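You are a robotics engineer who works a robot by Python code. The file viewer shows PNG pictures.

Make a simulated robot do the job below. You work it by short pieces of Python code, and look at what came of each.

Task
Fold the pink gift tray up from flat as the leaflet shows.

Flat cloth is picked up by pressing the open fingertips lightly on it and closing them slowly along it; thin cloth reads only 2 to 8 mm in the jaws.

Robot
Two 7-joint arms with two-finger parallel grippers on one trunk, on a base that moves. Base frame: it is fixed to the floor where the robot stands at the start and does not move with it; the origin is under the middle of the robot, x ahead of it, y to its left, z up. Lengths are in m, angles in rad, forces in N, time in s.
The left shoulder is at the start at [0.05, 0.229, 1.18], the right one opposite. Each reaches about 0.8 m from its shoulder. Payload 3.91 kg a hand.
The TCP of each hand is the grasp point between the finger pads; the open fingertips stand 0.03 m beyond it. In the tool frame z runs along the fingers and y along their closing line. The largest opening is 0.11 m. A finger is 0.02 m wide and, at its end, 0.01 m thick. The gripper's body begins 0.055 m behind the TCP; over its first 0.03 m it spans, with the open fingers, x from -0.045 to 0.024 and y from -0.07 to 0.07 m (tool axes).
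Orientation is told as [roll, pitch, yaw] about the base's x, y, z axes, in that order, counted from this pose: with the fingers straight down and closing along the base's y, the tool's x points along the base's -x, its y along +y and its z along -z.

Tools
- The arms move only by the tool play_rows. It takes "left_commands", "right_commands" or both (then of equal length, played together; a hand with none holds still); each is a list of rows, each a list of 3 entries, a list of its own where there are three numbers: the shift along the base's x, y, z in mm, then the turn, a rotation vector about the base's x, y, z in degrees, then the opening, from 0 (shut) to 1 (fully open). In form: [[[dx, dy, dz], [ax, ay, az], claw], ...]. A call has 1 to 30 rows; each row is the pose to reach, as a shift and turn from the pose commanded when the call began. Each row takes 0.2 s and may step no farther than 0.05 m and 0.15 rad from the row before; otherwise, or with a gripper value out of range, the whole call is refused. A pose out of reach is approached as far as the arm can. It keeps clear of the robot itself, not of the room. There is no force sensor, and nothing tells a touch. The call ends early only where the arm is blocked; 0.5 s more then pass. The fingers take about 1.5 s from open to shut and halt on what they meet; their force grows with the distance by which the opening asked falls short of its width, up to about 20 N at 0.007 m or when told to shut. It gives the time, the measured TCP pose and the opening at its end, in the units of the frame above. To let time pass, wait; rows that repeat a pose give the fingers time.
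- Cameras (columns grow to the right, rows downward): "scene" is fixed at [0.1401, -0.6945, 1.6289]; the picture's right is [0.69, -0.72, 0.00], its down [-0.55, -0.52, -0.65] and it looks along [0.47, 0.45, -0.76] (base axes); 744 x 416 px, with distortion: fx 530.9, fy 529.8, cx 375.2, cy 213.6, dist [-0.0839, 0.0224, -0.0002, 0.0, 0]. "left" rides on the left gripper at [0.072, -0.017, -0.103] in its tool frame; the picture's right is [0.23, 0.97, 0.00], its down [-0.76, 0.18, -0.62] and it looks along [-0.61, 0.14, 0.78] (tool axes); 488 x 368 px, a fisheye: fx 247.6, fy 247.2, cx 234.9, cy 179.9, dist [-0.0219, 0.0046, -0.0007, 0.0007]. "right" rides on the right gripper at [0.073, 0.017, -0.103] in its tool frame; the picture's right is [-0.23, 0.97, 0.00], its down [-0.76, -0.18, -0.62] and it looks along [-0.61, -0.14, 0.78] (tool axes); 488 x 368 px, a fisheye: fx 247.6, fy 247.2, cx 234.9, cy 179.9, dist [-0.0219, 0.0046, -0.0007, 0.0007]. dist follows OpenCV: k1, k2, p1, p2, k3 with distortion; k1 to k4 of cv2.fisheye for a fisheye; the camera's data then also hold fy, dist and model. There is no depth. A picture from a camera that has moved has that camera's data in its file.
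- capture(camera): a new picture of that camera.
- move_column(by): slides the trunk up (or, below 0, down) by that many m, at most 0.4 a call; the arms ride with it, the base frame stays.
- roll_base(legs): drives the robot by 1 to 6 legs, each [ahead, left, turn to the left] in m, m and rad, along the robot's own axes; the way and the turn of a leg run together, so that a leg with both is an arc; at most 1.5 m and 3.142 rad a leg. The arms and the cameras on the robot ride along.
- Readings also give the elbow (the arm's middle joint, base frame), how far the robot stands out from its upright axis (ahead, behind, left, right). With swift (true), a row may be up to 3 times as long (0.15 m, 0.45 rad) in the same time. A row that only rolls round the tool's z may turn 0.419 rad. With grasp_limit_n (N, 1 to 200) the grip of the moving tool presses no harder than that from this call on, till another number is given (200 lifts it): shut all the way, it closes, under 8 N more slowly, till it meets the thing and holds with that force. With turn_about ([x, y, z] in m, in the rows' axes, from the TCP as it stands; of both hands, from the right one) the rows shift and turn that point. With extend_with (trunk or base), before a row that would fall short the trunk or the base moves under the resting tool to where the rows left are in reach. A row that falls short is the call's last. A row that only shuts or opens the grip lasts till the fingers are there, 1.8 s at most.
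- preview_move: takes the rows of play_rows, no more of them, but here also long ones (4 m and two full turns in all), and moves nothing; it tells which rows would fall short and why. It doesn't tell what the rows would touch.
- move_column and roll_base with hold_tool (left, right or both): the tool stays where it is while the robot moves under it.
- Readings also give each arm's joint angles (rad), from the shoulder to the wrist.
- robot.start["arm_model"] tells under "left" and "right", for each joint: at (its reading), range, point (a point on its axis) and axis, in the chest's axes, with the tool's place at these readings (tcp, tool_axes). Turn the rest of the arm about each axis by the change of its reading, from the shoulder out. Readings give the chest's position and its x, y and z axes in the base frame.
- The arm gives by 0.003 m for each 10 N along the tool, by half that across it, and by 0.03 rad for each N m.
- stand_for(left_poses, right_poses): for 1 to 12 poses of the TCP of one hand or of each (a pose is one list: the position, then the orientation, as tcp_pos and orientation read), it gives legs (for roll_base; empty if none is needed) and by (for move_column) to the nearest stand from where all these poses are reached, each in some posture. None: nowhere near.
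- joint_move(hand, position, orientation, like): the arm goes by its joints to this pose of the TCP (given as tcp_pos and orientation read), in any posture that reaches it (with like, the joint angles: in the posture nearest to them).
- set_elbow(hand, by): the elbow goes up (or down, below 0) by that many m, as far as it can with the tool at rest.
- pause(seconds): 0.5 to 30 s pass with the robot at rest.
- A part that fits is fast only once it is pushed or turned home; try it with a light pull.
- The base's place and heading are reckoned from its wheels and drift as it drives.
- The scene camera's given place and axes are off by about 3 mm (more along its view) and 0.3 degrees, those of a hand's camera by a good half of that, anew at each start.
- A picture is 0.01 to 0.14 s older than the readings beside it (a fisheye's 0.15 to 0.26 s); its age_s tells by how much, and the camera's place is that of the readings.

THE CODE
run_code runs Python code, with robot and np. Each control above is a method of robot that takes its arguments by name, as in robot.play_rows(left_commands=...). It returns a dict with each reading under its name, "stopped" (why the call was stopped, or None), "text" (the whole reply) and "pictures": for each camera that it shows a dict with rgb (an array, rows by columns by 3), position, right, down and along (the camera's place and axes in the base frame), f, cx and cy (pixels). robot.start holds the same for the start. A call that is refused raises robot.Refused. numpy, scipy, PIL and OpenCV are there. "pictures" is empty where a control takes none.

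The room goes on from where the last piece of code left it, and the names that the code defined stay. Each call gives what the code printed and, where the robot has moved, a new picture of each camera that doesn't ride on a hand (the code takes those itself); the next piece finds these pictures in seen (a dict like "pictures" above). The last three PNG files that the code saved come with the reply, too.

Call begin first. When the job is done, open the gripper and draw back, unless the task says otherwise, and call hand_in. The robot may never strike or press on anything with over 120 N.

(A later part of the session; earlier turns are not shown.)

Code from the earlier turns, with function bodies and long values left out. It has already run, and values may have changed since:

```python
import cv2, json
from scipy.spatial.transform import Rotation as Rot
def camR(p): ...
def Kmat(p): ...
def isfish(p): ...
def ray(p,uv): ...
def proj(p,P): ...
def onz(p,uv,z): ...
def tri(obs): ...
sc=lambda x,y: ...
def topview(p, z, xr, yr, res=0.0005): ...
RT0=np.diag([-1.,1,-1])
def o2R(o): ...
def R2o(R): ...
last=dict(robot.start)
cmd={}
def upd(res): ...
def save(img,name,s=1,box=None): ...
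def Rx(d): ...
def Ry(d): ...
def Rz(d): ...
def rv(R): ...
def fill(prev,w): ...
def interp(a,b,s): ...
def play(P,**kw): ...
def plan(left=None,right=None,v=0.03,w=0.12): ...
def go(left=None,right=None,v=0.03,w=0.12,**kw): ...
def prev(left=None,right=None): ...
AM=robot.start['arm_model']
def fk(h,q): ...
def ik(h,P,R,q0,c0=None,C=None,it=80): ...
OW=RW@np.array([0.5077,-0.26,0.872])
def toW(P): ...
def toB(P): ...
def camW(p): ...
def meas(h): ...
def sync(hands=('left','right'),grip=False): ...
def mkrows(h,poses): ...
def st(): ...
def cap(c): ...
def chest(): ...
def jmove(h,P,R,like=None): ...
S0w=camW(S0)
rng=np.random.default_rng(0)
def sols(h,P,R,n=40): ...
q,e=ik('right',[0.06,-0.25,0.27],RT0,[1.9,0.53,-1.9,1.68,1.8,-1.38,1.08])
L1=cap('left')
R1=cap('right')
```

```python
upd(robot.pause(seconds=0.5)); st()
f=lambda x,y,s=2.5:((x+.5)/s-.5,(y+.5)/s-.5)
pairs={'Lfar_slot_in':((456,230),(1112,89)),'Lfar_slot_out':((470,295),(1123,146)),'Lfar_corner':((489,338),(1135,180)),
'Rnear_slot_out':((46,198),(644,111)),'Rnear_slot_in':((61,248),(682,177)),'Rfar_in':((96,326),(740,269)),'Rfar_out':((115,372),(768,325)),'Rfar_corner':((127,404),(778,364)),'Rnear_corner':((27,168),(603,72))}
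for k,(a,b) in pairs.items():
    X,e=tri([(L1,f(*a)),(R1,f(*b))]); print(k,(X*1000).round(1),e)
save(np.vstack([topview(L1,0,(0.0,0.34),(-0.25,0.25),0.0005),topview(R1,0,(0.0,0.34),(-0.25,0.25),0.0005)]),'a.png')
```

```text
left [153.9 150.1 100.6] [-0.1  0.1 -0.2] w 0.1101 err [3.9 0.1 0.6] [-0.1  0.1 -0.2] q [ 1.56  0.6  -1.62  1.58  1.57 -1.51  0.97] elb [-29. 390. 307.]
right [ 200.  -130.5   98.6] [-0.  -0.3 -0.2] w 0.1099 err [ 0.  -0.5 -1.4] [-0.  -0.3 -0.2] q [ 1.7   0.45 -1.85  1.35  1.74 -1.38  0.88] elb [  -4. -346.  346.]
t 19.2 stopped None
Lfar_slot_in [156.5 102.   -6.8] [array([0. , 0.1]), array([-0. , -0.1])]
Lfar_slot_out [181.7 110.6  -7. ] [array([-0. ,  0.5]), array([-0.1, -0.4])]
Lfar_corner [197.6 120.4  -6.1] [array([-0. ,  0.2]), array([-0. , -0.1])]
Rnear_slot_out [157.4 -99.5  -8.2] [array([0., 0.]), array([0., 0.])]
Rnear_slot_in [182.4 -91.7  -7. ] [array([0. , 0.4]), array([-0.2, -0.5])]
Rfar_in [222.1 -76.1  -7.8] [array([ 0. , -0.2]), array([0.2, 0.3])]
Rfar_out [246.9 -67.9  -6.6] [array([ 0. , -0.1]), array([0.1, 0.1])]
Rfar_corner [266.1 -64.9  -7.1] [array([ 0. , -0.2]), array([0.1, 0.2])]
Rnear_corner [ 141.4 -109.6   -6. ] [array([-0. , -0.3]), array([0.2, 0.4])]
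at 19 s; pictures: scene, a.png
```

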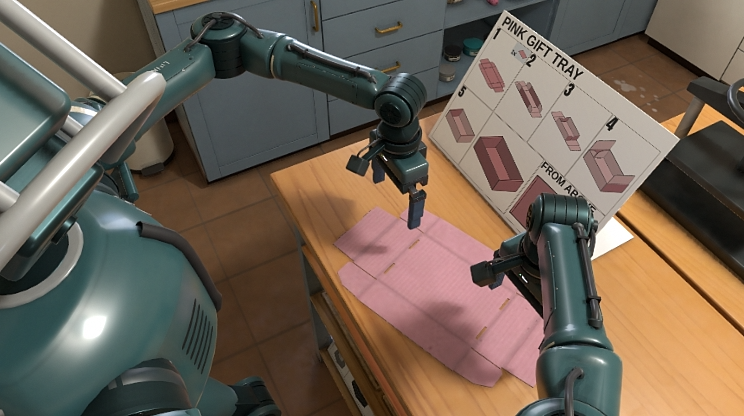

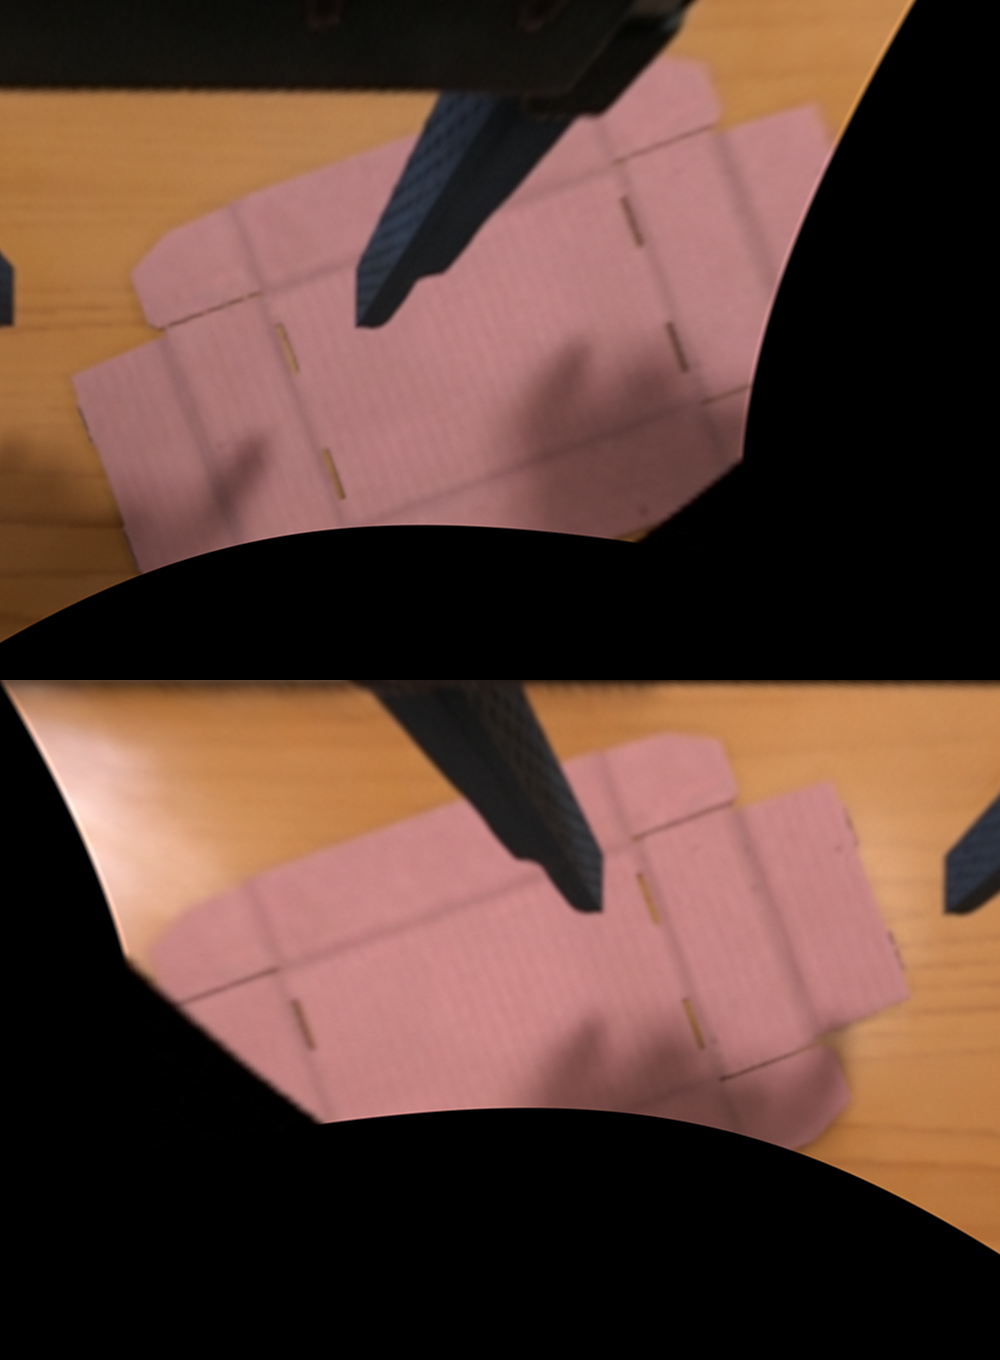

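```python
def shiftO(dz):
    global OW
    OW=OW+np.array([0,0,dz])
    for h in cmd: cmd[h][0]=cmd[h][0]-np.array([0,0,dz])
    for c_ in (L1,R1,S0w): c_['position']=c_['position']-np.array([0,0,dz])
shiftO(-0.008); sync()
prev(left=[([0.06,0.2,0.14],Ry(-70)@RT0),([0.05,0.16,0.06],Ry(-70)@RT0)])
```

```text
left hand would fall short: row 4 (row 4: joint 4 at its end (1 is at the shoulder); short by 0.019 m and 0.192 rad; another posture of the arm reaches the last pose; with extend_with the robot looks for a place from which the rows are in reach)
at 19 s; pictures: scene
```

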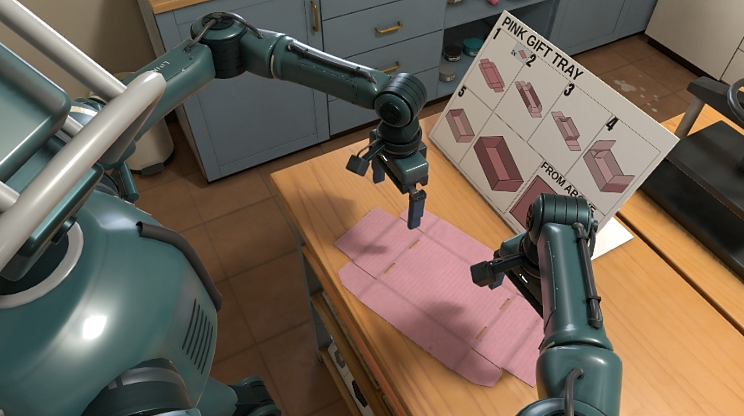

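```python
res=upd(robot.move_column(by=0.07)); sync()
prev(left=[([0.08,0.2,0.14],Ry(-58)@RT0),([0.06,0.17,0.04],Ry(-58)@RT0)])
go(left=[([0.08,0.2,0.14],Ry(-58)@RT0),([0.06,0.17,0.045],Ry(-58)@RT0)],right=[([0.15,-0.08,0.14],RT0,0),([0.12,0.0,0.07],RT0,0)])
upd(robot.pause(seconds=0.5)); st()
L2=cap('left'); save(L2,'a.png',2.5); print(L2['position'])
```

```text
every row is in reach
left [ 59.8 169.6  45.6] [  0.1 -57.9   0. ] w 0.1101 err [-0.2 -0.4  0.6] [0.  0.1 0.1] q [ 1.07  0.82 -2.    2.2  -0.26 -1.4   1.91] elb [-106.  441.  269.]
right [118.5   0.5  71. ] [0.  0.3 0.1] w 0.0001 err [-1.5  0.5  1. ] [-0.   0.3  0.1] q [ 1.55  0.17 -1.95  1.43  1.61 -1.19  1.27] elb [  18. -260.  374.]
t 24.3 stopped None
[-0.06695336  0.1520025   0.0397    ]
at 24 s; pictures: scene, a.png
```

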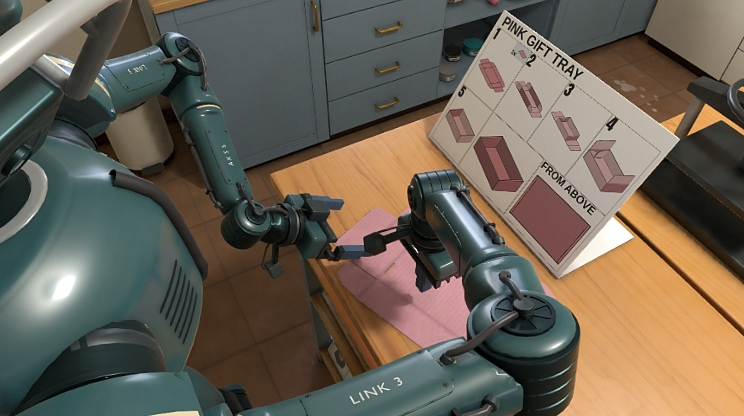

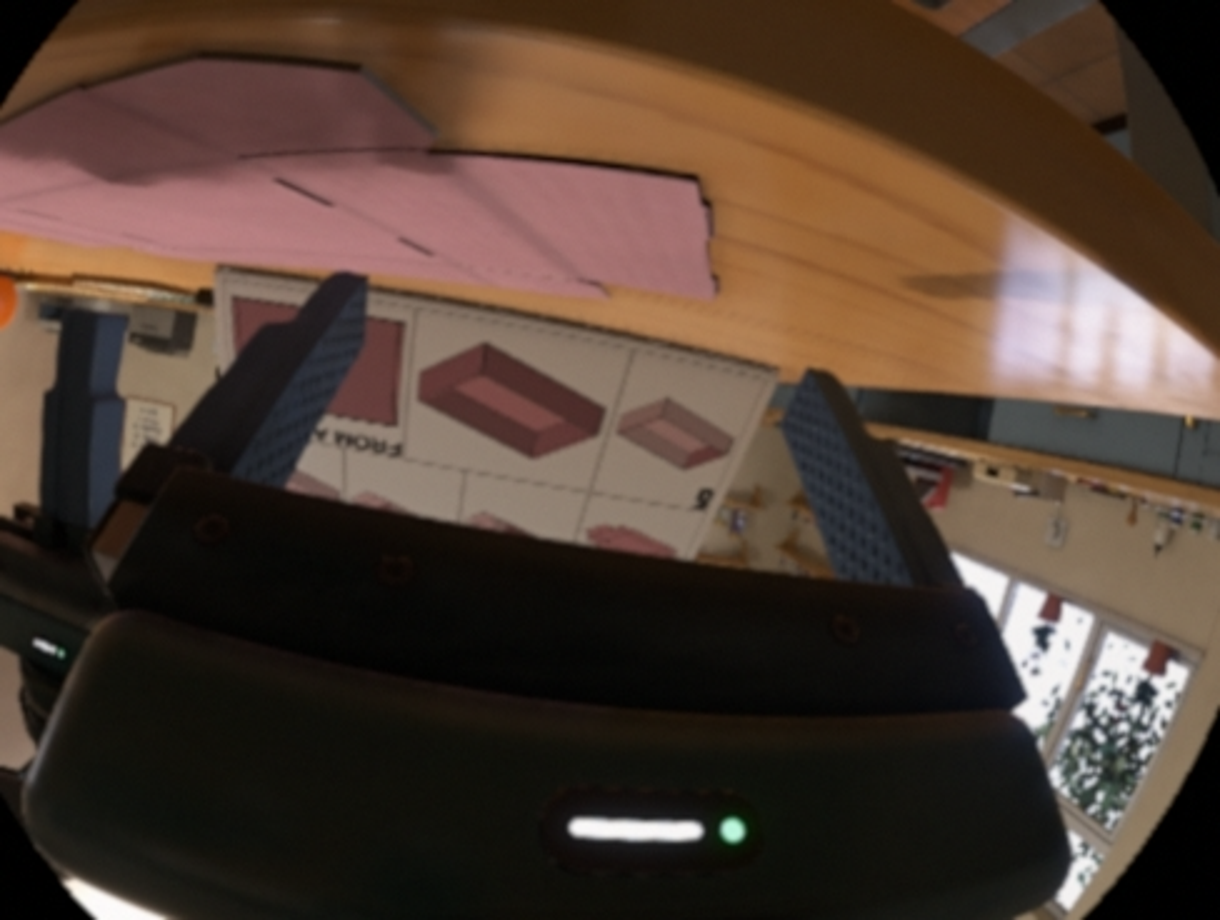

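```python
def planeview(p,o,eu,ev,ur,vr,res=0.0004,grid=0.01):
    # picture right = eu, up = ev
    us=np.arange(ur[0],ur[1],res); vs=np.arange(vr[1],vr[0],-res)
    V,U=np.meshgrid(vs,us,indexing='ij')
    uv=proj(p,np.array(o)+U.ravel()[:,None]*np.array(eu)+V.ravel()[:,None]*np.array(ev)).astype(np.float32)
    im=cv2.remap(p['rgb'],uv[:,0].reshape(U.shape),uv[:,1].reshape(U.shape),cv2.INTER_CUBIC)
    if grid:
        for i in range(int(np.ceil(ur[0]/grid)),int(ur[1]/grid)+1):
            for j in range(int(np.ceil(vr[0]/grid)),int(vr[1]/grid)+1):
                x=int(round((i*grid-ur[0])/res)); y=int(round((vr[1]-j*grid)/res))
                big=(i%5==0 and j%5==0)
                cv2.circle(im,(x,y),2 if big else 0,(0,255,255) if big else (0,0,0),-1)
                if big: cv2.putText(im,'%d,%d'%(round(i*grid*1000),round(j*grid*1000)),(x+3,y-3),0,0.35,(255,255,255),1)
    return im
go(left=[([0.08,0.2,0.14],Ry(-50)@RT0),([0.12,0.17,0.16],Rz(20)@RT0)],right=([0.2,-0.1,0.16],Rz(20)@RT0,1))
go(left=([0.07,0.13,0.12],Rz(20)@RT0),right=([0.165,-0.13,0.12],Rz(20)@RT0))
upd(robot.pause(seconds=0.6)); st()
L3=cap('left'); R3=cap('right')
Bc=np.array([0.1695,0.0054,0.0012]); Ba=20.1
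ex=Rz(Ba)[:,0]; ey=Rz(Ba)[:,1]
save(planeview(L3,Bc,-ey,ex,(-0.22,0.0),(-0.13,0.13),0.00025),'a.png')
save(planeview(R3,Bc,-ey,ex,(0,0.22),(-0.13,0.13),0.00025),'b.png')
```

```text
left [ 68.8 127.9 121.9] [ 0.1 -0.2 20. ] w 0.1101 err [-1.2 -2.1  1.9] [ 0.1 -0.1  0. ] q [ 1.4   0.66 -1.64  1.9   1.38 -1.45  1.59] elb [-44. 403. 349.]
right [ 165.7 -129.4  119.6] [ 0.1  0.3 19.9] w 0.11 err [ 0.7  0.6 -0.4] [-0.   0.4 -0.1] q [ 1.6   0.5  -1.89  1.49  1.63 -1.27  0.64] elb [  -7. -361.  400.]
t 29.0 stopped None
at 29 s; pictures: scene, a.png, b.png
```

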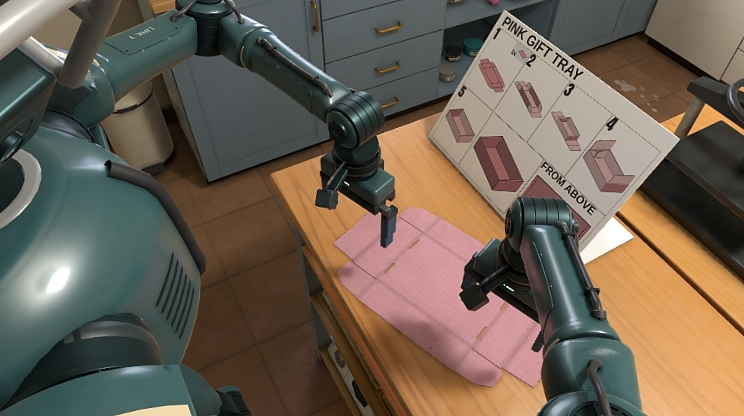

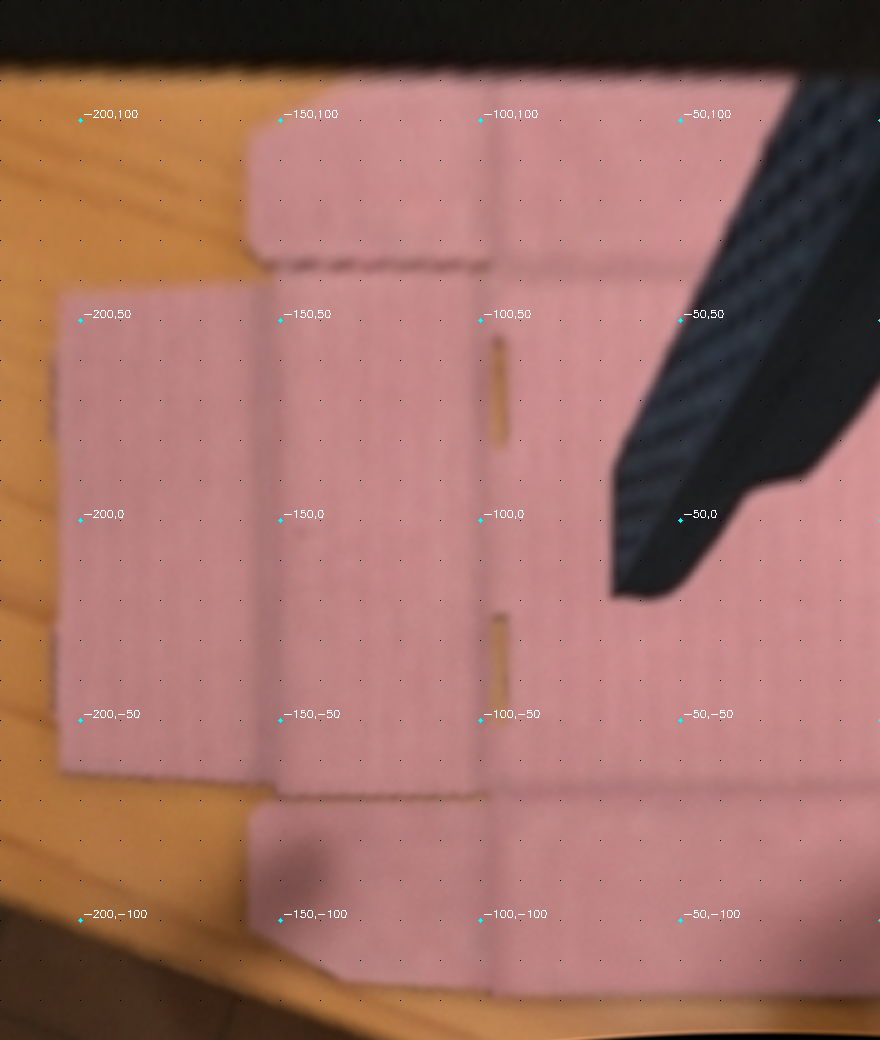

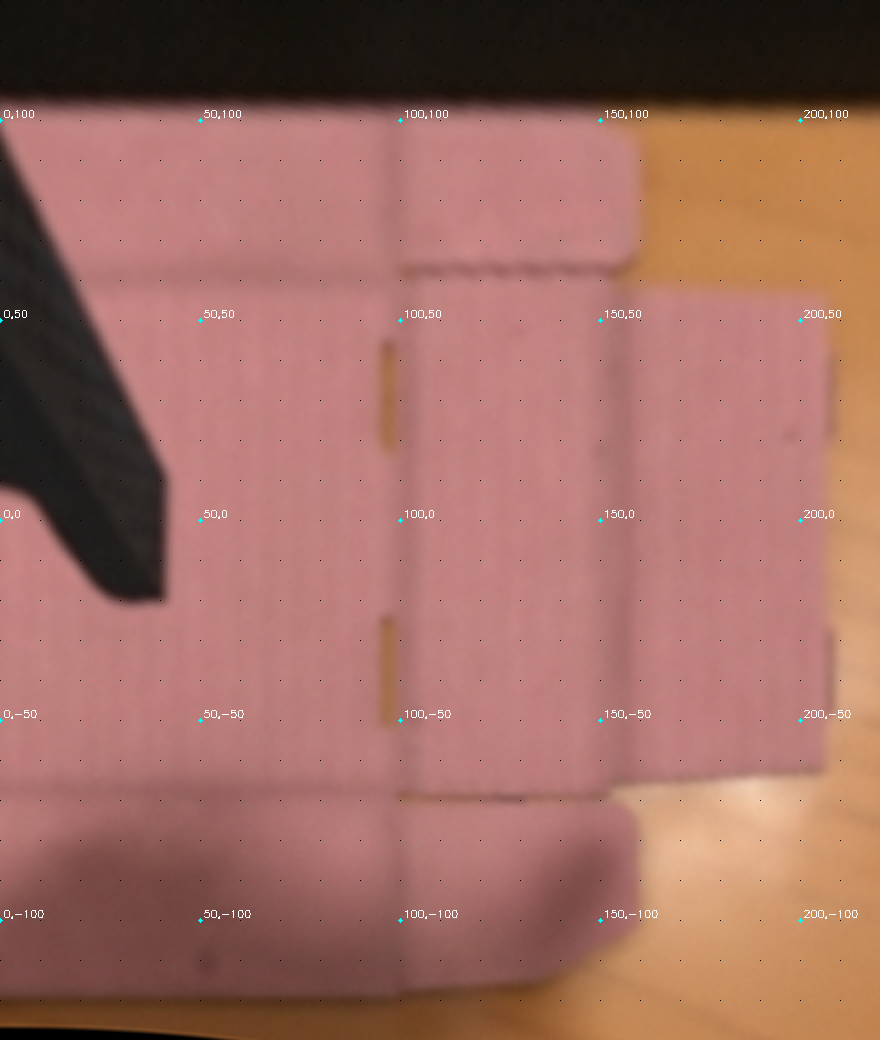

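```python
def mavg(n=1):
    upd(robot.pause(seconds=0.5)); return {h:meas(h) for h in cmd}
def trim(*hands):
    # free air only: take out the offset between my book-kept command and the reading
    tg={h:(cmd[h][0].copy(),cmd[h][1].copy()) for h in hands}
    upd(robot.pause(seconds=0.5)); sync(hands); go(**tg)
Bc=Bc-0.0028*ex-0.0008*ey
def bp(x,y,z=0): return np.array([Bc[0],Bc[1],0])+Rz(Ba)@np.array([x,y,z])
go(left=(bp(0,0.125,0.06),Rz(Ba)@RT0,0),right=(bp(0,-0.125,0.06),Rz(Ba)@RT0,0))
go(left=(bp(0,0.125,0.04),),right=(bp(0,-0.125,0.04),)); trim('left','right'); st()
for z in [0.036,0.034,0.033,0.032,0.031,0.030,0.029]:
    go(left=(bp(0,0.125,z),),right=(bp(0,-0.125,z),))
    print(z,[(meas(h)[0]*1000).round(1) for h in cmd])
```

```text
left [125.8 120.9  40.1] [ 0.2  0.2 20.2] w 0.0002 err [ 1.6 -0.2  0.1] [0.1 0.2 0.1] q [ 1.28  0.51 -1.69  1.54  1.32 -1.31  1.42] elb [-32. 361. 314.]
right [ 209.8 -112.7   40.5] [ 0.1  0.2 20.4] w 0.0001 err [-0.3  1.   0.5] [-0.   0.2  0.3] q [ 1.42  0.3  -1.9   1.09  1.62 -1.18  0.46] elb [   5. -303.  347.]
t 32.0 stopped None
0.036 [array([125. , 121.6,  37.5]), array([ 208.4, -113.6,   36.2])]
0.034 [array([125.5, 121.4,  34.3]), array([ 208.7, -113.7,   34.6])]
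0.033 [array([126.5, 121.1,  35. ]), array([ 210.2, -114.1,   32.4])]
0.032 [array([124.4, 121.5,  32.2]), array([ 208.7, -112.7,   31.5])]
0.031 [array([124. , 120.8,  30.2]), array([ 210.2, -112.9,   31.1])]
0.03 [array([124.4, 120.3,  30.7]), array([ 209.2, -113.1,   30.8])]
0.029 [array([125.3, 120.7,  28.5]), array([ 209.4, -112.4,   29.5])]
at 36 s; pictures: scene
```

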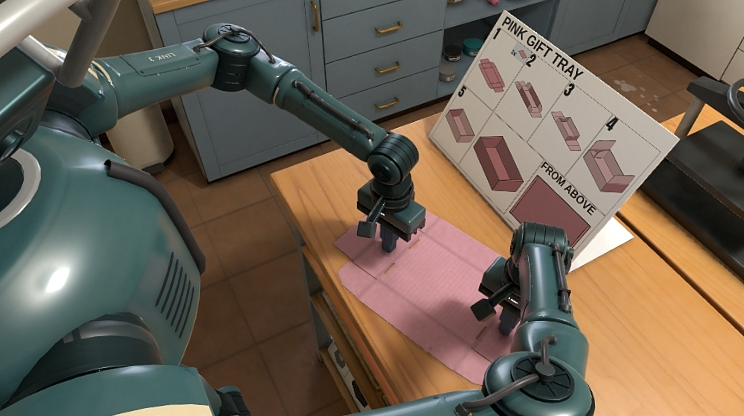

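```python
def two(name='a.png',s=1.6):
    a=cap('left'); b=cap('right'); save(np.hstack([a['rgb'],b['rgb']]),name,s); return a,b
a1,b1=two()
for z in [0.028,0.027,0.026,0.025]:
    go(left=(bp(0,0.125,z),),right=(bp(0,-0.125,z),))
    a,b=cap('left'),cap('right')
    print(z,[(meas(h)[0]*1000).round(1) for h in cmd],a['position'].round(4),b['position'].round(4),last['chest position'])
a2,b2=two('b.png')
```

```text
0.028 [array([126.2, 121.8,  29.8]), array([ 209. , -113.5,   29. ])] [0.0622 0.0793 0.1323] [ 0.1368 -0.1217  0.131 ] [0.0785, -0.2991, 1.2602]
0.027 [array([124. , 121.7,  28.3]), array([ 208.9, -113.4,   28.9])] [0.0628 0.0795 0.1313] [ 0.1367 -0.1216  0.1308] [0.0789, -0.3003, 1.2603]
0.026 [array([124.1, 121.6,  28.2]), array([ 208.8, -113.3,   28.9])] [0.0629 0.0794 0.1313] [ 0.137  -0.1217  0.1312] [0.0773, -0.2993, 1.2607]
0.025 [array([124.1, 121.6,  28.2]), array([ 208.7, -113.3,   28.8])] [0.0627 0.0794 0.1312] [ 0.1368 -0.1219  0.131 ] [0.0772, -0.2992, 1.2607]
at 38 s; pictures: scene, a.png, b.png
```

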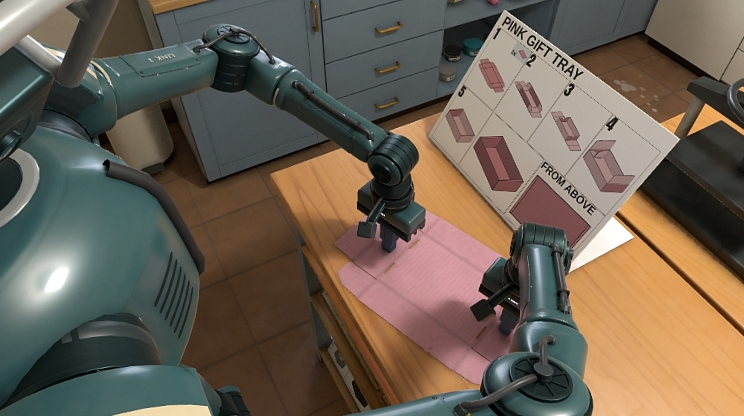

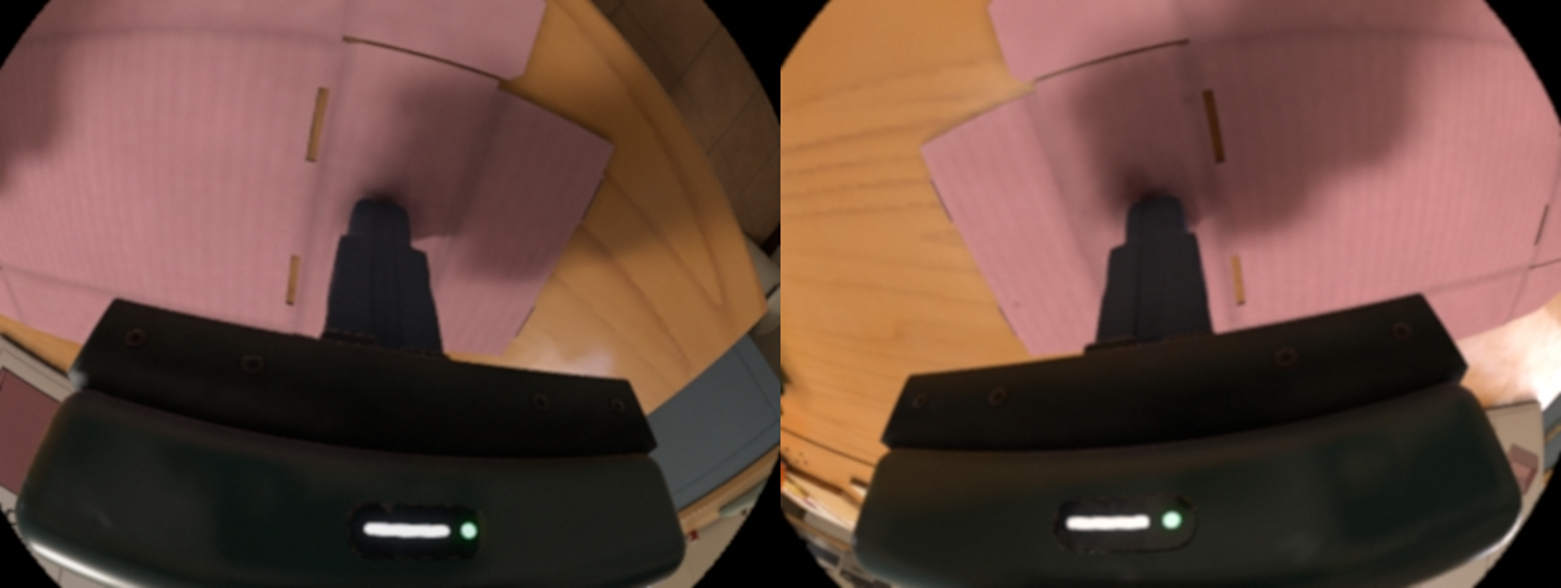

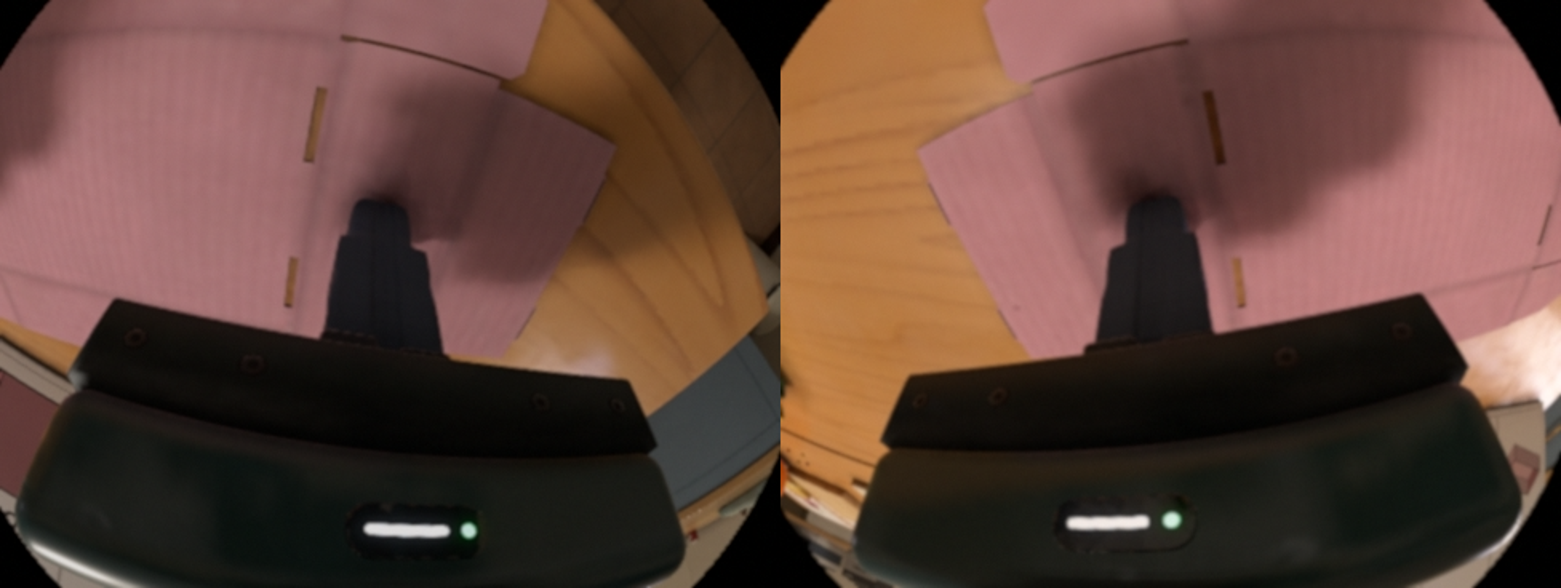

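```python
go(left=(bp(0,0.125,0.027),),right=(bp(0,-0.125,0.027),))
def drag(c1,a1_,offs,z=0.027,n=14):
    global Bc,Ba
    c0=np.array(Bc[:2]); a0=Ba; P={h:[] for h in offs}; R0_={h:cmd[h][1].copy() for h in offs}
    for i in range(1,n+1):
        s=i/n; s=s*s*(3-2*s); c=c0+(np.array(c1)-c0)*s; a=a0+(a1_-a0)*s
        for h,o in offs.items():
            P[h].append([np.r_[c,0]+Rz(a)@np.array([o[0],o[1],z]),Rz(a-a0)@R0_[h],cmd[h][2]])
    ok=play(P); Bc=np.r_[c1,0]; Ba=a1_; return ok
drag([0.10,0.0],0,{'left':(0,0.125),'right':(0,-0.125)},n=18)
st(); a2,b2=two('b.png')
```

```text
left [100.9 125.2  27.9] [ 0.1 -0.1  0.1] w 0.0002 err [0.9 0.2 0.9] [ 0.1 -0.1  0.1] q [ 1.27  0.54 -1.75  1.62  1.28 -1.26  1.14] elb [-36. 374. 317.]
right [ 101.1 -122.9   27.6] [ 0.1 -0.2  0. ] w 0.0001 err [1.1 2.1 0.6] [ 0.1 -0.2  0. ] q [ 1.46  0.51 -2.01  1.64  1.42 -1.08  1.2 ] elb [ -13. -361.  360.]
t 42.2 stopped None
at 42 s; pictures: scene, b.png
```

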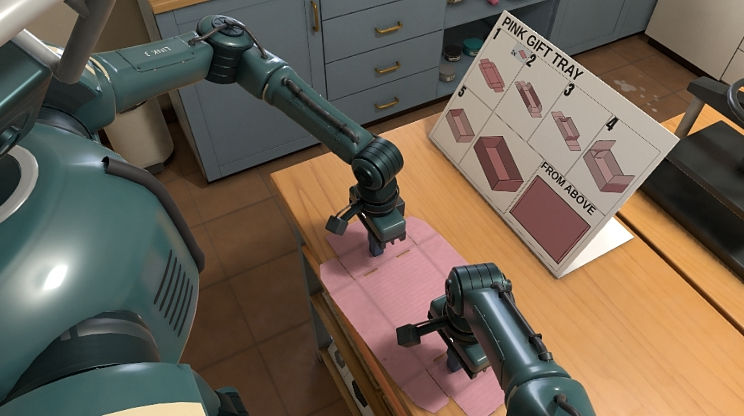

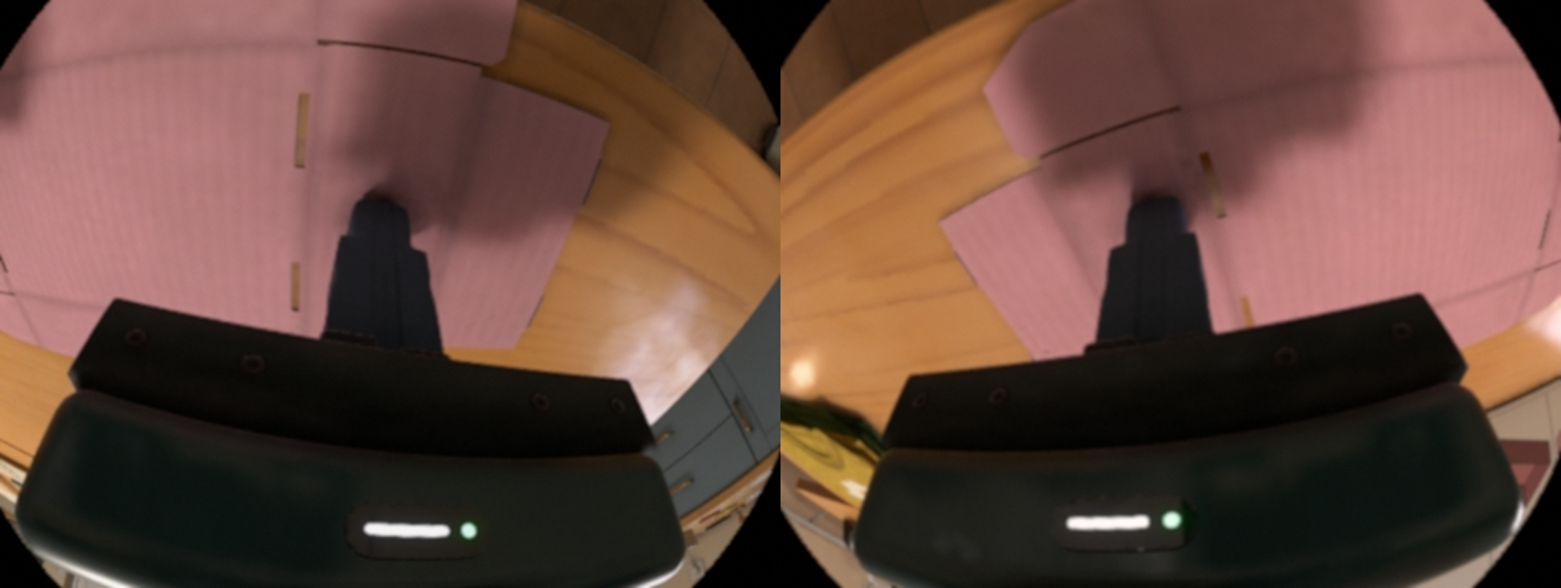

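```python
go(left=([0.09,0.13,0.12],RT0,1),right=([0.09,-0.13,0.12],RT0,1))
shiftO(-0.003)
A0=dict(N=0,F=0,NL=0,NR=0,FL=0,FR=0,L=0,R=0,L2=0,R2=0)
def hinge(P,o,ax,deg): return (np.array(P,float)-o)@Rot.from_rotvec(np.array(ax,float)*np.radians(deg)).as_matrix().T+o
def panels(A):
    out={}; m=lambda P:np.array([[x,y,0] for x,y in P],float)/1000
    out['base']=m([(-65,-100.5),(65,-100.5),(65,100.5),(-65,100.5)])
    for sx,n in((-1,'N'),(1,'F')):
        o=np.array([sx*.065,0,0]); ax=(0,-sx,0)
        out[n]=hinge(m([(sx*65,-98.5),(sx*116,-98.5),(sx*116,98.5),(sx*65,98.5)]),o,ax,A[n])
        for sy,e in((1,'L'),(-1,'R')):
            P=m([(sx*66.5,sy*98.5),(sx*115,sy*98.5),(sx*112,sy*135),(sx*99,sy*159),(sx*71,sy*159),(sx*66.5,sy*154)])
            P=hinge(P,np.array([0,sy*.0985,0]),(sy,0,0),A[n+e]); out[n+e]=hinge(P,o,ax,A[n])
            out['slot'+n+e]=m([(sx*20.5,sy*94.2),(sx*48,sy*94.2),(sx*48,sy*98.2),(sx*20.5,sy*98.2)])
    for sy,e in((1,'L'),(-1,'R')):
        o=np.array([0,sy*.1005,0]); ax=(sy,0,0)
        out[e]=hinge(m([(-66,sy*100.5),(66,sy*100.5),(66,sy*152),(-66,sy*152)]),o,ax,A[e])
        P=m([(-62.5,sy*156),(62.5,sy*156),(60,sy*205.8),(-60,sy*205.8)])
        P=hinge(P,np.array([0,sy*.156,0]),ax,A[e+'2']/2); P=hinge(P,np.array([0,sy*.152,0]),ax,A[e+'2']/2)
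        out[e+'2']=hinge(P,o,ax,A[e])
    return out
def b2w(P,c=None,a=None):
    c=Bc if c is None else c; a=Ba if a is None else a
    return np.array(P)@Rz(a).T+np.array([c[0],c[1],0.0012])
def overlay(p,A=None,s=2.5,box=None,rot=False):
    A={**A0,**(A or {})}; im=cv2.resize(p['rgb'],None,fx=s,fy=s,interpolation=cv2.INTER_CUBIC)
    for k,P in panels(A).items():
        P=b2w(P); Q=np.vstack([np.linspace(P[i],P[(i+1)%len(P)],10) for i in range(len(P))])
        uv=(proj(p,Q)+.5)*s-.5
        cv2.polylines(im,[np.round(uv*8).astype(np.int32)],True,(0,255,0) if k=='base' or 'slot' in k else (0,255,255),1,cv2.LINE_AA,3)
    if box: im=im[int(box[1]*s):int(box[3]*s),int(box[0]*s):int(box[2]*s)]
    return im[::-1,::-1].copy() if rot else im
from scipy.ndimage import map_coordinates,gaussian_filter
from scipy.optimize import minimize,least_squares
def tness(p):
    f_=p['rgb'].astype(float)+3; return np.clip((f_[...,1]-f_[...,2])/f_.sum(2),-0.02,0.12)
def locate(pics,rad=0.03,arad=10,which=('NL','NR','FL','FR'),verbose=True):
    global Bc,Ba
    S=[];O=[]
    for k in which:
        sx=-1 if k[0]=='N' else 1; sy=1 if k[1]=='L' else -1
        for x in np.linspace(22,46.5,8):
            S.append((sx*x,sy*96.2,0)); O+= [(sx*x,sy*91.5,0)]
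        O+=[(sx*17.5,sy*96.2,0)]*2+[(sx*51,sy*96.2,0)]*2
    S=np.array(S)/1000;O=np.array(O)/1000
    T=[tness(p) for p in pics]
    def score(v,T):
        t=0
        for p,tm in zip(pics,T):
            a=proj(p,b2w(S,v[:2],v[2])); b=proj(p,b2w(O,v[:2],v[2]))
            t+=map_coordinates(tm,a.T[::-1],order=1).mean()-map_coordinates(tm,b.T[::-1],order=1).mean()
        return t
    Tb=[gaussian_filter(t,1.5) for t in T]
    G=[(Bc[0]+dx,Bc[1]+dy,Ba+da) for dx in np.arange(-rad,rad+1e-4,0.008) for dy in np.arange(-rad,rad+1e-4,0.003) for da in np.arange(-arad,arad+.1,2)]
    sc_=np.array([score(g,Tb) for g in G]); best=None
    for i in np.argsort(-sc_)[:6]:
        r_=minimize(lambda u:-score((u[0]/1000,u[1]/1000,u[2]),T),[G[i][0]*1000,G[i][1]*1000,G[i][2]],method='Nelder-Mead',options=dict(initial_simplex=np.array([G[i][0]*1000,G[i][1]*1000,G[i][2]])+np.vstack([np.zeros(3),np.diag([3,1.5,1])]),xatol=.05,fatol=1e-5))
        if best is None or r_.fun<best.fun: best=r_
    Bc=np.array([best.x[0]/1000,best.x[1]/1000,0]); Ba=best.x[2]
    if verbose: print('blank',best.x.round(1),'score',round(-best.fun,3))
upd(robot.pause(seconds=0.5))
a,b=cap('left'),cap('right'); locate([a,b])
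save(np.hstack([overlay(a,s=2,rot=True),overlay(b,s=2,rot=True)]),'a.png')
save(planeview(a,(0,0,0),(0,-1,0),(1,0,0),(-0.3,0.1),(-0.05,0.2),0.0004),'b.png')
```

```text
blank [114.8  -2.    5.8] score 0.096
at 44 s; pictures: scene, a.png, b.png
```

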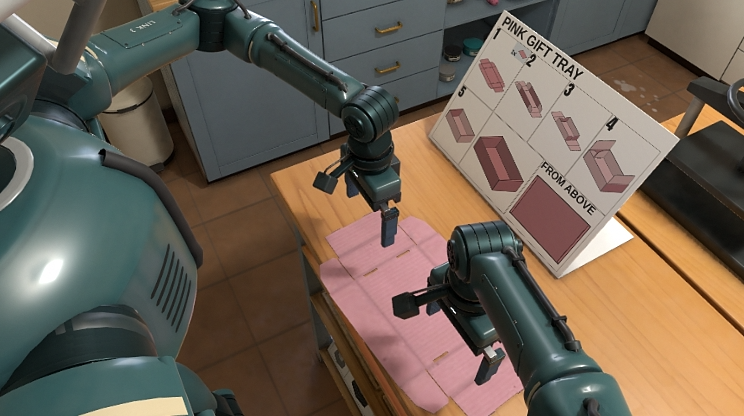

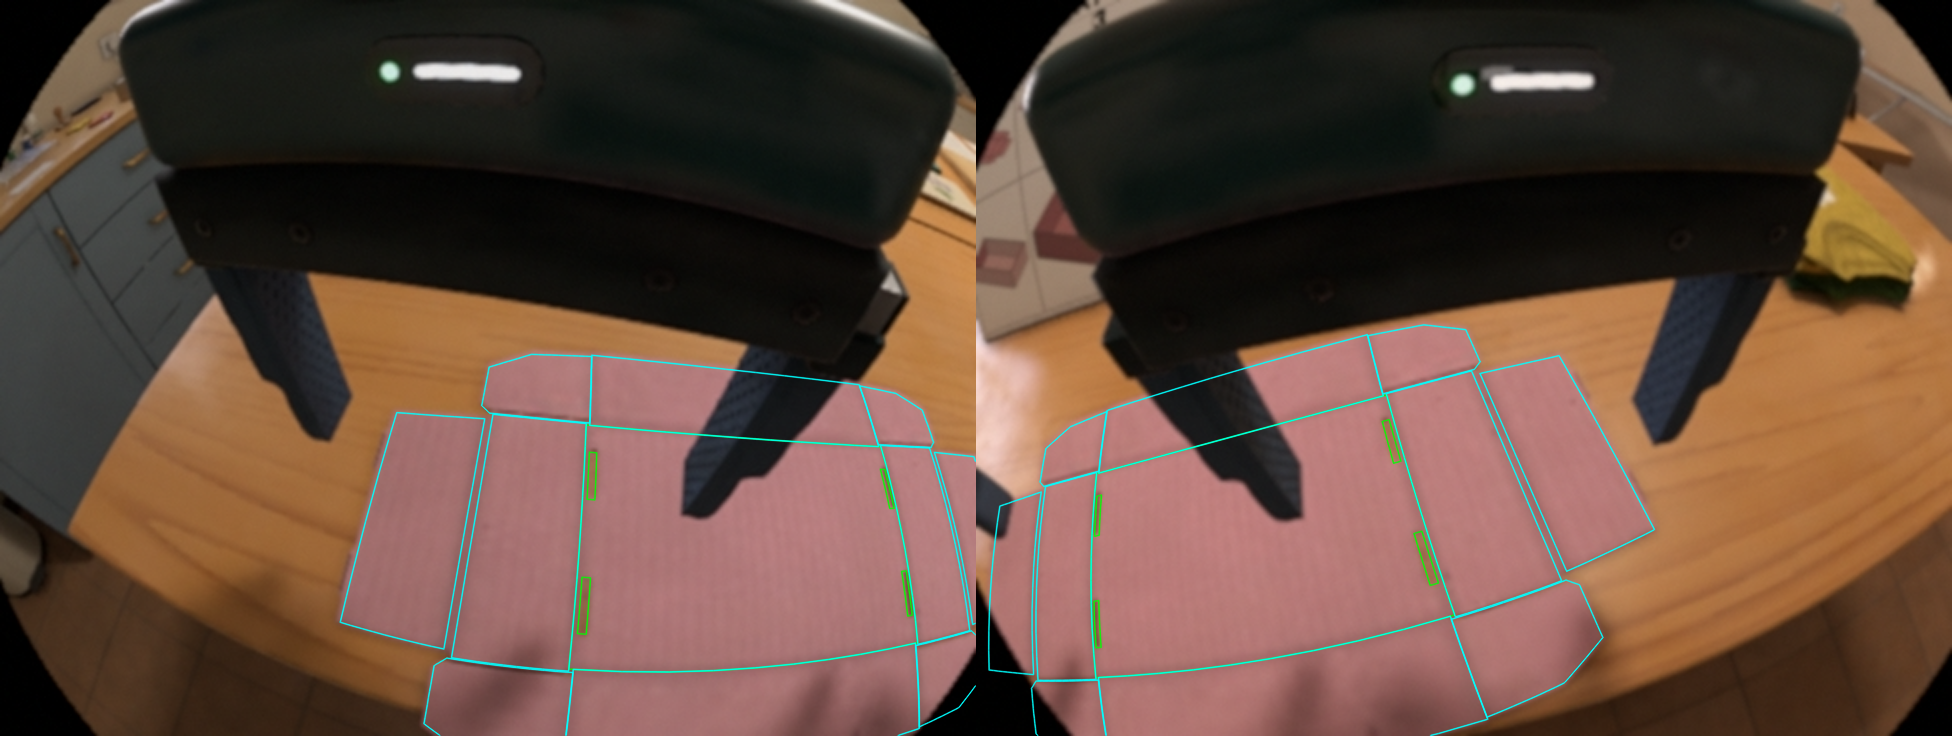

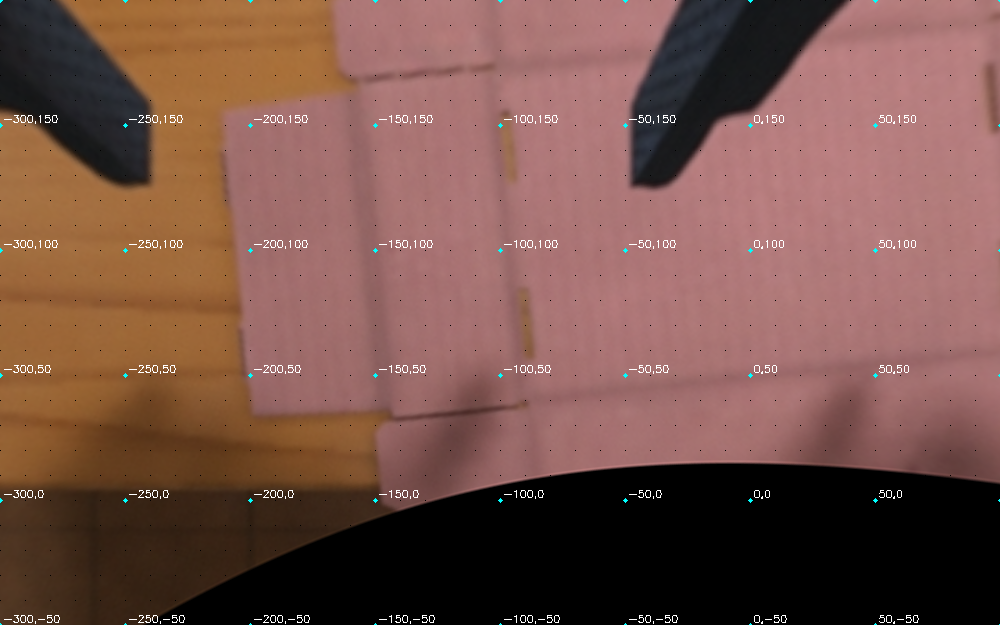

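```python
go(left=(bp(0,0.125,0.05),Rz(Ba)@RT0,0),right=(bp(0,-0.125,0.05),Rz(Ba)@RT0,0))
go(left=(bp(0,0.125,0.04),),right=(bp(0,-0.125,0.04),)); st()
go(left=(bp(0,0.125,0.028),),right=(bp(0,-0.125,0.028),),v=0.004); st()
drag([0.079,0.0],0,{'left':(0,0.125),'right':(0,-0.125)},z=0.028,n=10); st()
go(left=[([0.079,0.125,0.05],),([0.06,0.13,0.12],RT0,1)],right=[([0.079,-0.125,0.05],),([0.06,-0.13,0.12],RT0,1)])
upd(robot.pause(seconds=0.5))
a,b=cap('left'),cap('right'); locate([a,b],0.016,4)
save(np.hstack([overlay(a,s=2,rot=True),overlay(b,s=2,rot=True)]),'a.png')
```

```text
left [103.  123.4  39.4] [0.3 0.2 5.9] w 0.0 err [ 0.9  1.  -0.6] [0.3 0.2 0.1] q [ 1.26  0.54 -1.72  1.61  1.28 -1.28  1.23] elb [-36. 369. 322.]
right [ 126.5 -123.8   41. ] [-0.1  0.1  5.9] w 0.0001 err [-1.   2.5  1. ] [-0.1  0.1  0.1] q [ 1.45  0.48 -1.98  1.53  1.47 -1.1   1.01] elb [  -9. -356.  368.]
t 46.0 stopped None
left [102.4 121.7  32. ] [0.4 0.2 5.8] w 0.0 err [ 0.3 -0.6  4. ] [ 0.4  0.3 -0. ] q [ 1.24  0.52 -1.73  1.59  1.27 -1.27  1.22] elb [-36. 363. 318.]
right [ 127.  -124.7   30.5] [ 0.  -0.1  5.9] w 0.0001 err [-0.5  1.6  2.5] [ 0.  -0.1  0. ] q [ 1.43  0.47 -1.98  1.51  1.46 -1.09  1.  ] elb [ -10. -352.  359.]
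t 46.9 stopped None
left [ 81.3 123.4  31.2] [ 0.4 -0.2  0. ] w 0.0 err [ 2.3 -1.6  3.2] [ 0.4 -0.2  0. ] q [ 1.24  0.56 -1.75  1.69  1.23 -1.27  1.19] elb [-41. 381. 317.]
right [  78.5 -123.7   29.9] [-0.3 -0.2  0.1] w 0.0001 err [-0.5  1.3  1.9] [-0.3 -0.2  0.1] q [ 1.43  0.54 -2.    1.72  1.35 -1.1   1.27] elb [ -21. -370.  360.]
t 49.3 stopped None
blank [83.8  0.1  0.5] score 0.091
at 51 s; pictures: scene, a.png
```

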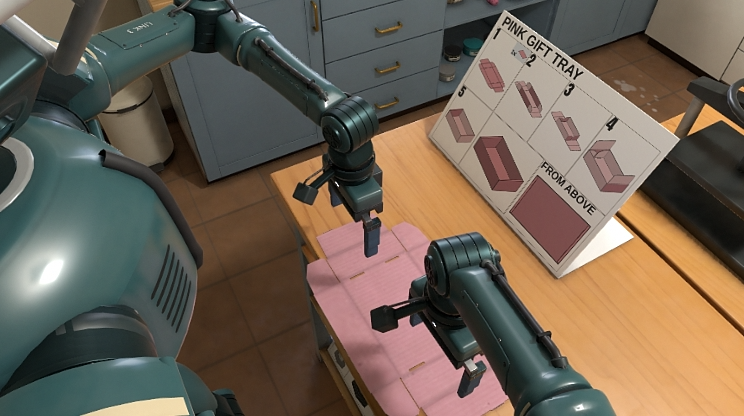

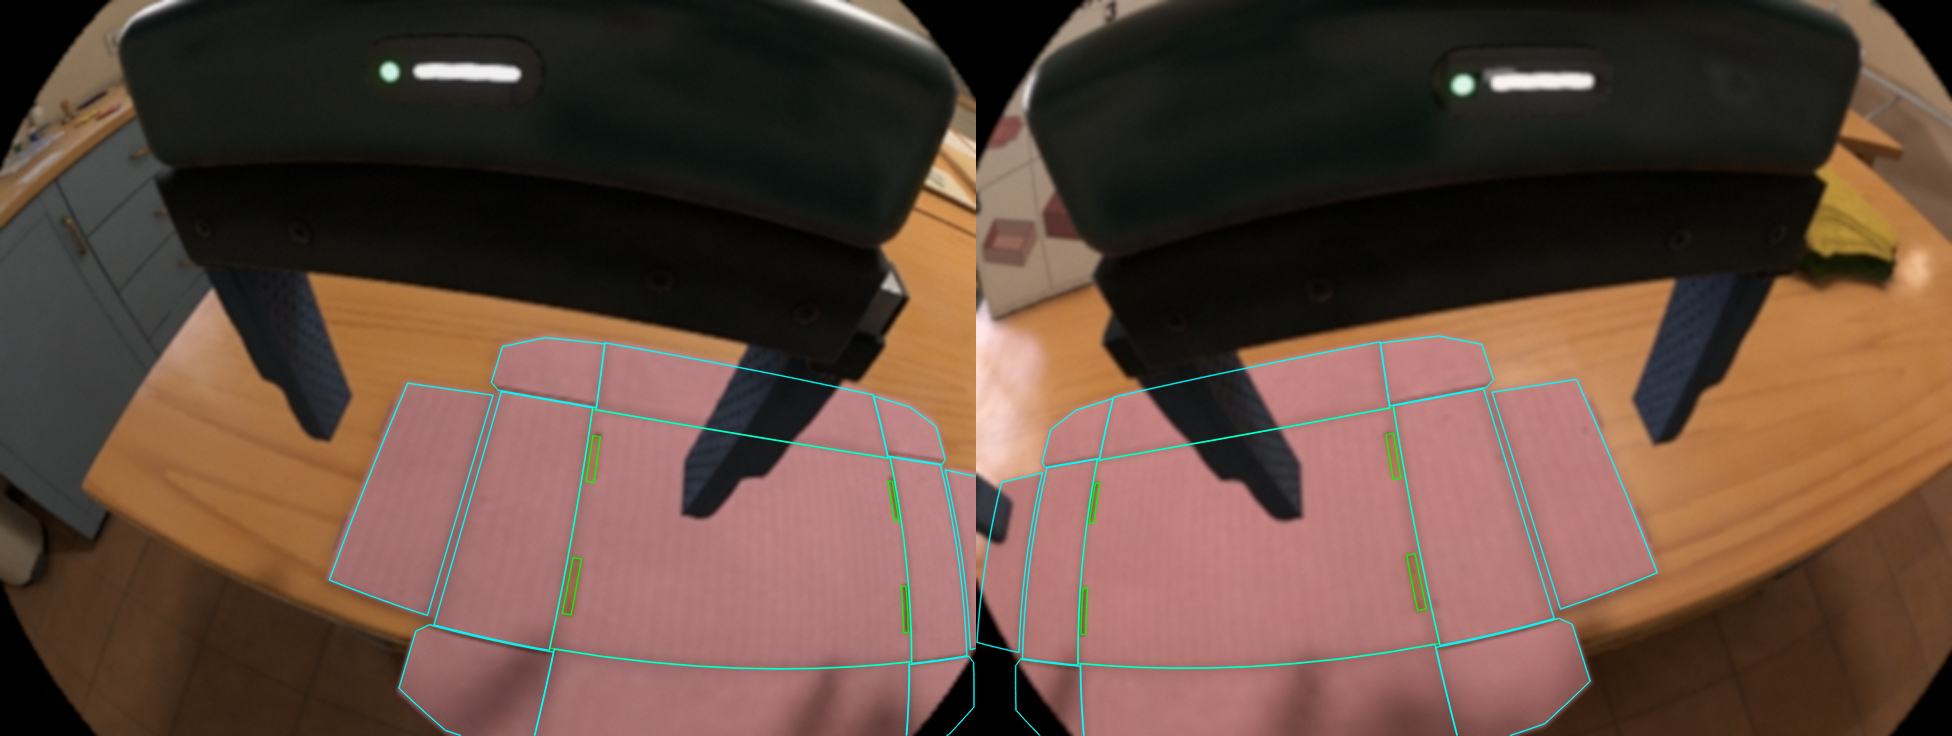

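```python
def at(P,R,pt): return np.array(P,float)-R@np.array(pt,float)
RLh=Rx(-25)@Rz(-90)@RT0
print(RLh.round(2))
LOW=(0.01,0,0.03); NAIL=(-0.01,0,0.03)
RRp=Ry(-45)@RT0
lw=[(at(bp(0.022,0.065,0.06),RLh,LOW),RLh,0.4),(at(bp(0.022,0.065,0.01),RLh,LOW),RLh,0.4)]
rw=[(at([-0.0,-0.07,0.09],RRp,NAIL),RRp,0),(at([-0.045,-0.045,0.03],RRp,NAIL),RRp,0)]
prev(left=lw+[lw[-1]]*3,right=rw+[(at([-0.045,-0.045,-0.03],RRp,NAIL),),(at([-0.012,-0.045,0.03],RRp,NAIL),),(at([0.05,-0.045,0.03],RRp,NAIL),)])
```

```text
[[-0.    1.    0.  ]
 [ 0.91  0.   -0.42]
 [-0.42 -0.   -0.91]]
right hand would fall short: row 6, 7 (row 6: the arm would meet the robot's body; short by 0.009 m and 0.0 rad; another posture of the arm reaches the last pose; with extend_with the robot looks for a place from which the rows are in reach)
at 51 s; pictures: scene
```

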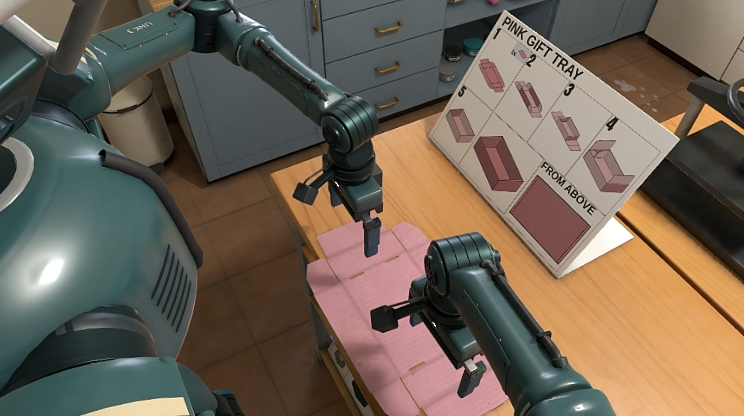

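```python
RRp=Ry(-35)@RT0
rw=[(at([-0.0,-0.07,0.09],RRp,NAIL),RRp,0),(at([-0.042,-0.05,0.03],RRp,NAIL),RRp,0)]
prev(left=lw+[lw[-1]]*3,right=rw+[(at([-0.042,-0.05,-0.03],RRp,NAIL),),(at([-0.012,-0.05,0.03],RRp,NAIL),),(at([0.05,-0.05,0.03],RRp,NAIL),)])
go(left=lw,right=rw); upd(robot.pause(seconds=0.5)); st()
a,b=cap('left'),cap('right')
save(np.hstack([overlay(a,s=2,rot=True),overlay(b,s=2,rot=True)]),'a.png')
```

```text
every row is in reach
left [106.9  70.   42.4] [  0.3 -25.  -89.9] w 0.0439 err [1.6 1.1 1. ] [-0.  -0.3  0.2] q [ 1.21  0.6  -1.7   1.6   1.52 -0.88 -0.64] elb [-49. 389. 315.]
right [-67.4 -46.2  48.6] [  0.1 -35.1  -0.2] w 0.0001 err [ 0.   3.8 -0.2] [ 0.  -0.1 -0.1] q [ 1.26  0.19 -2.22  2.25  0.41 -1.69  2.33] elb [  -4. -271.  306.]
t 55.7 stopped None
at 56 s; pictures: scene, a.png
```

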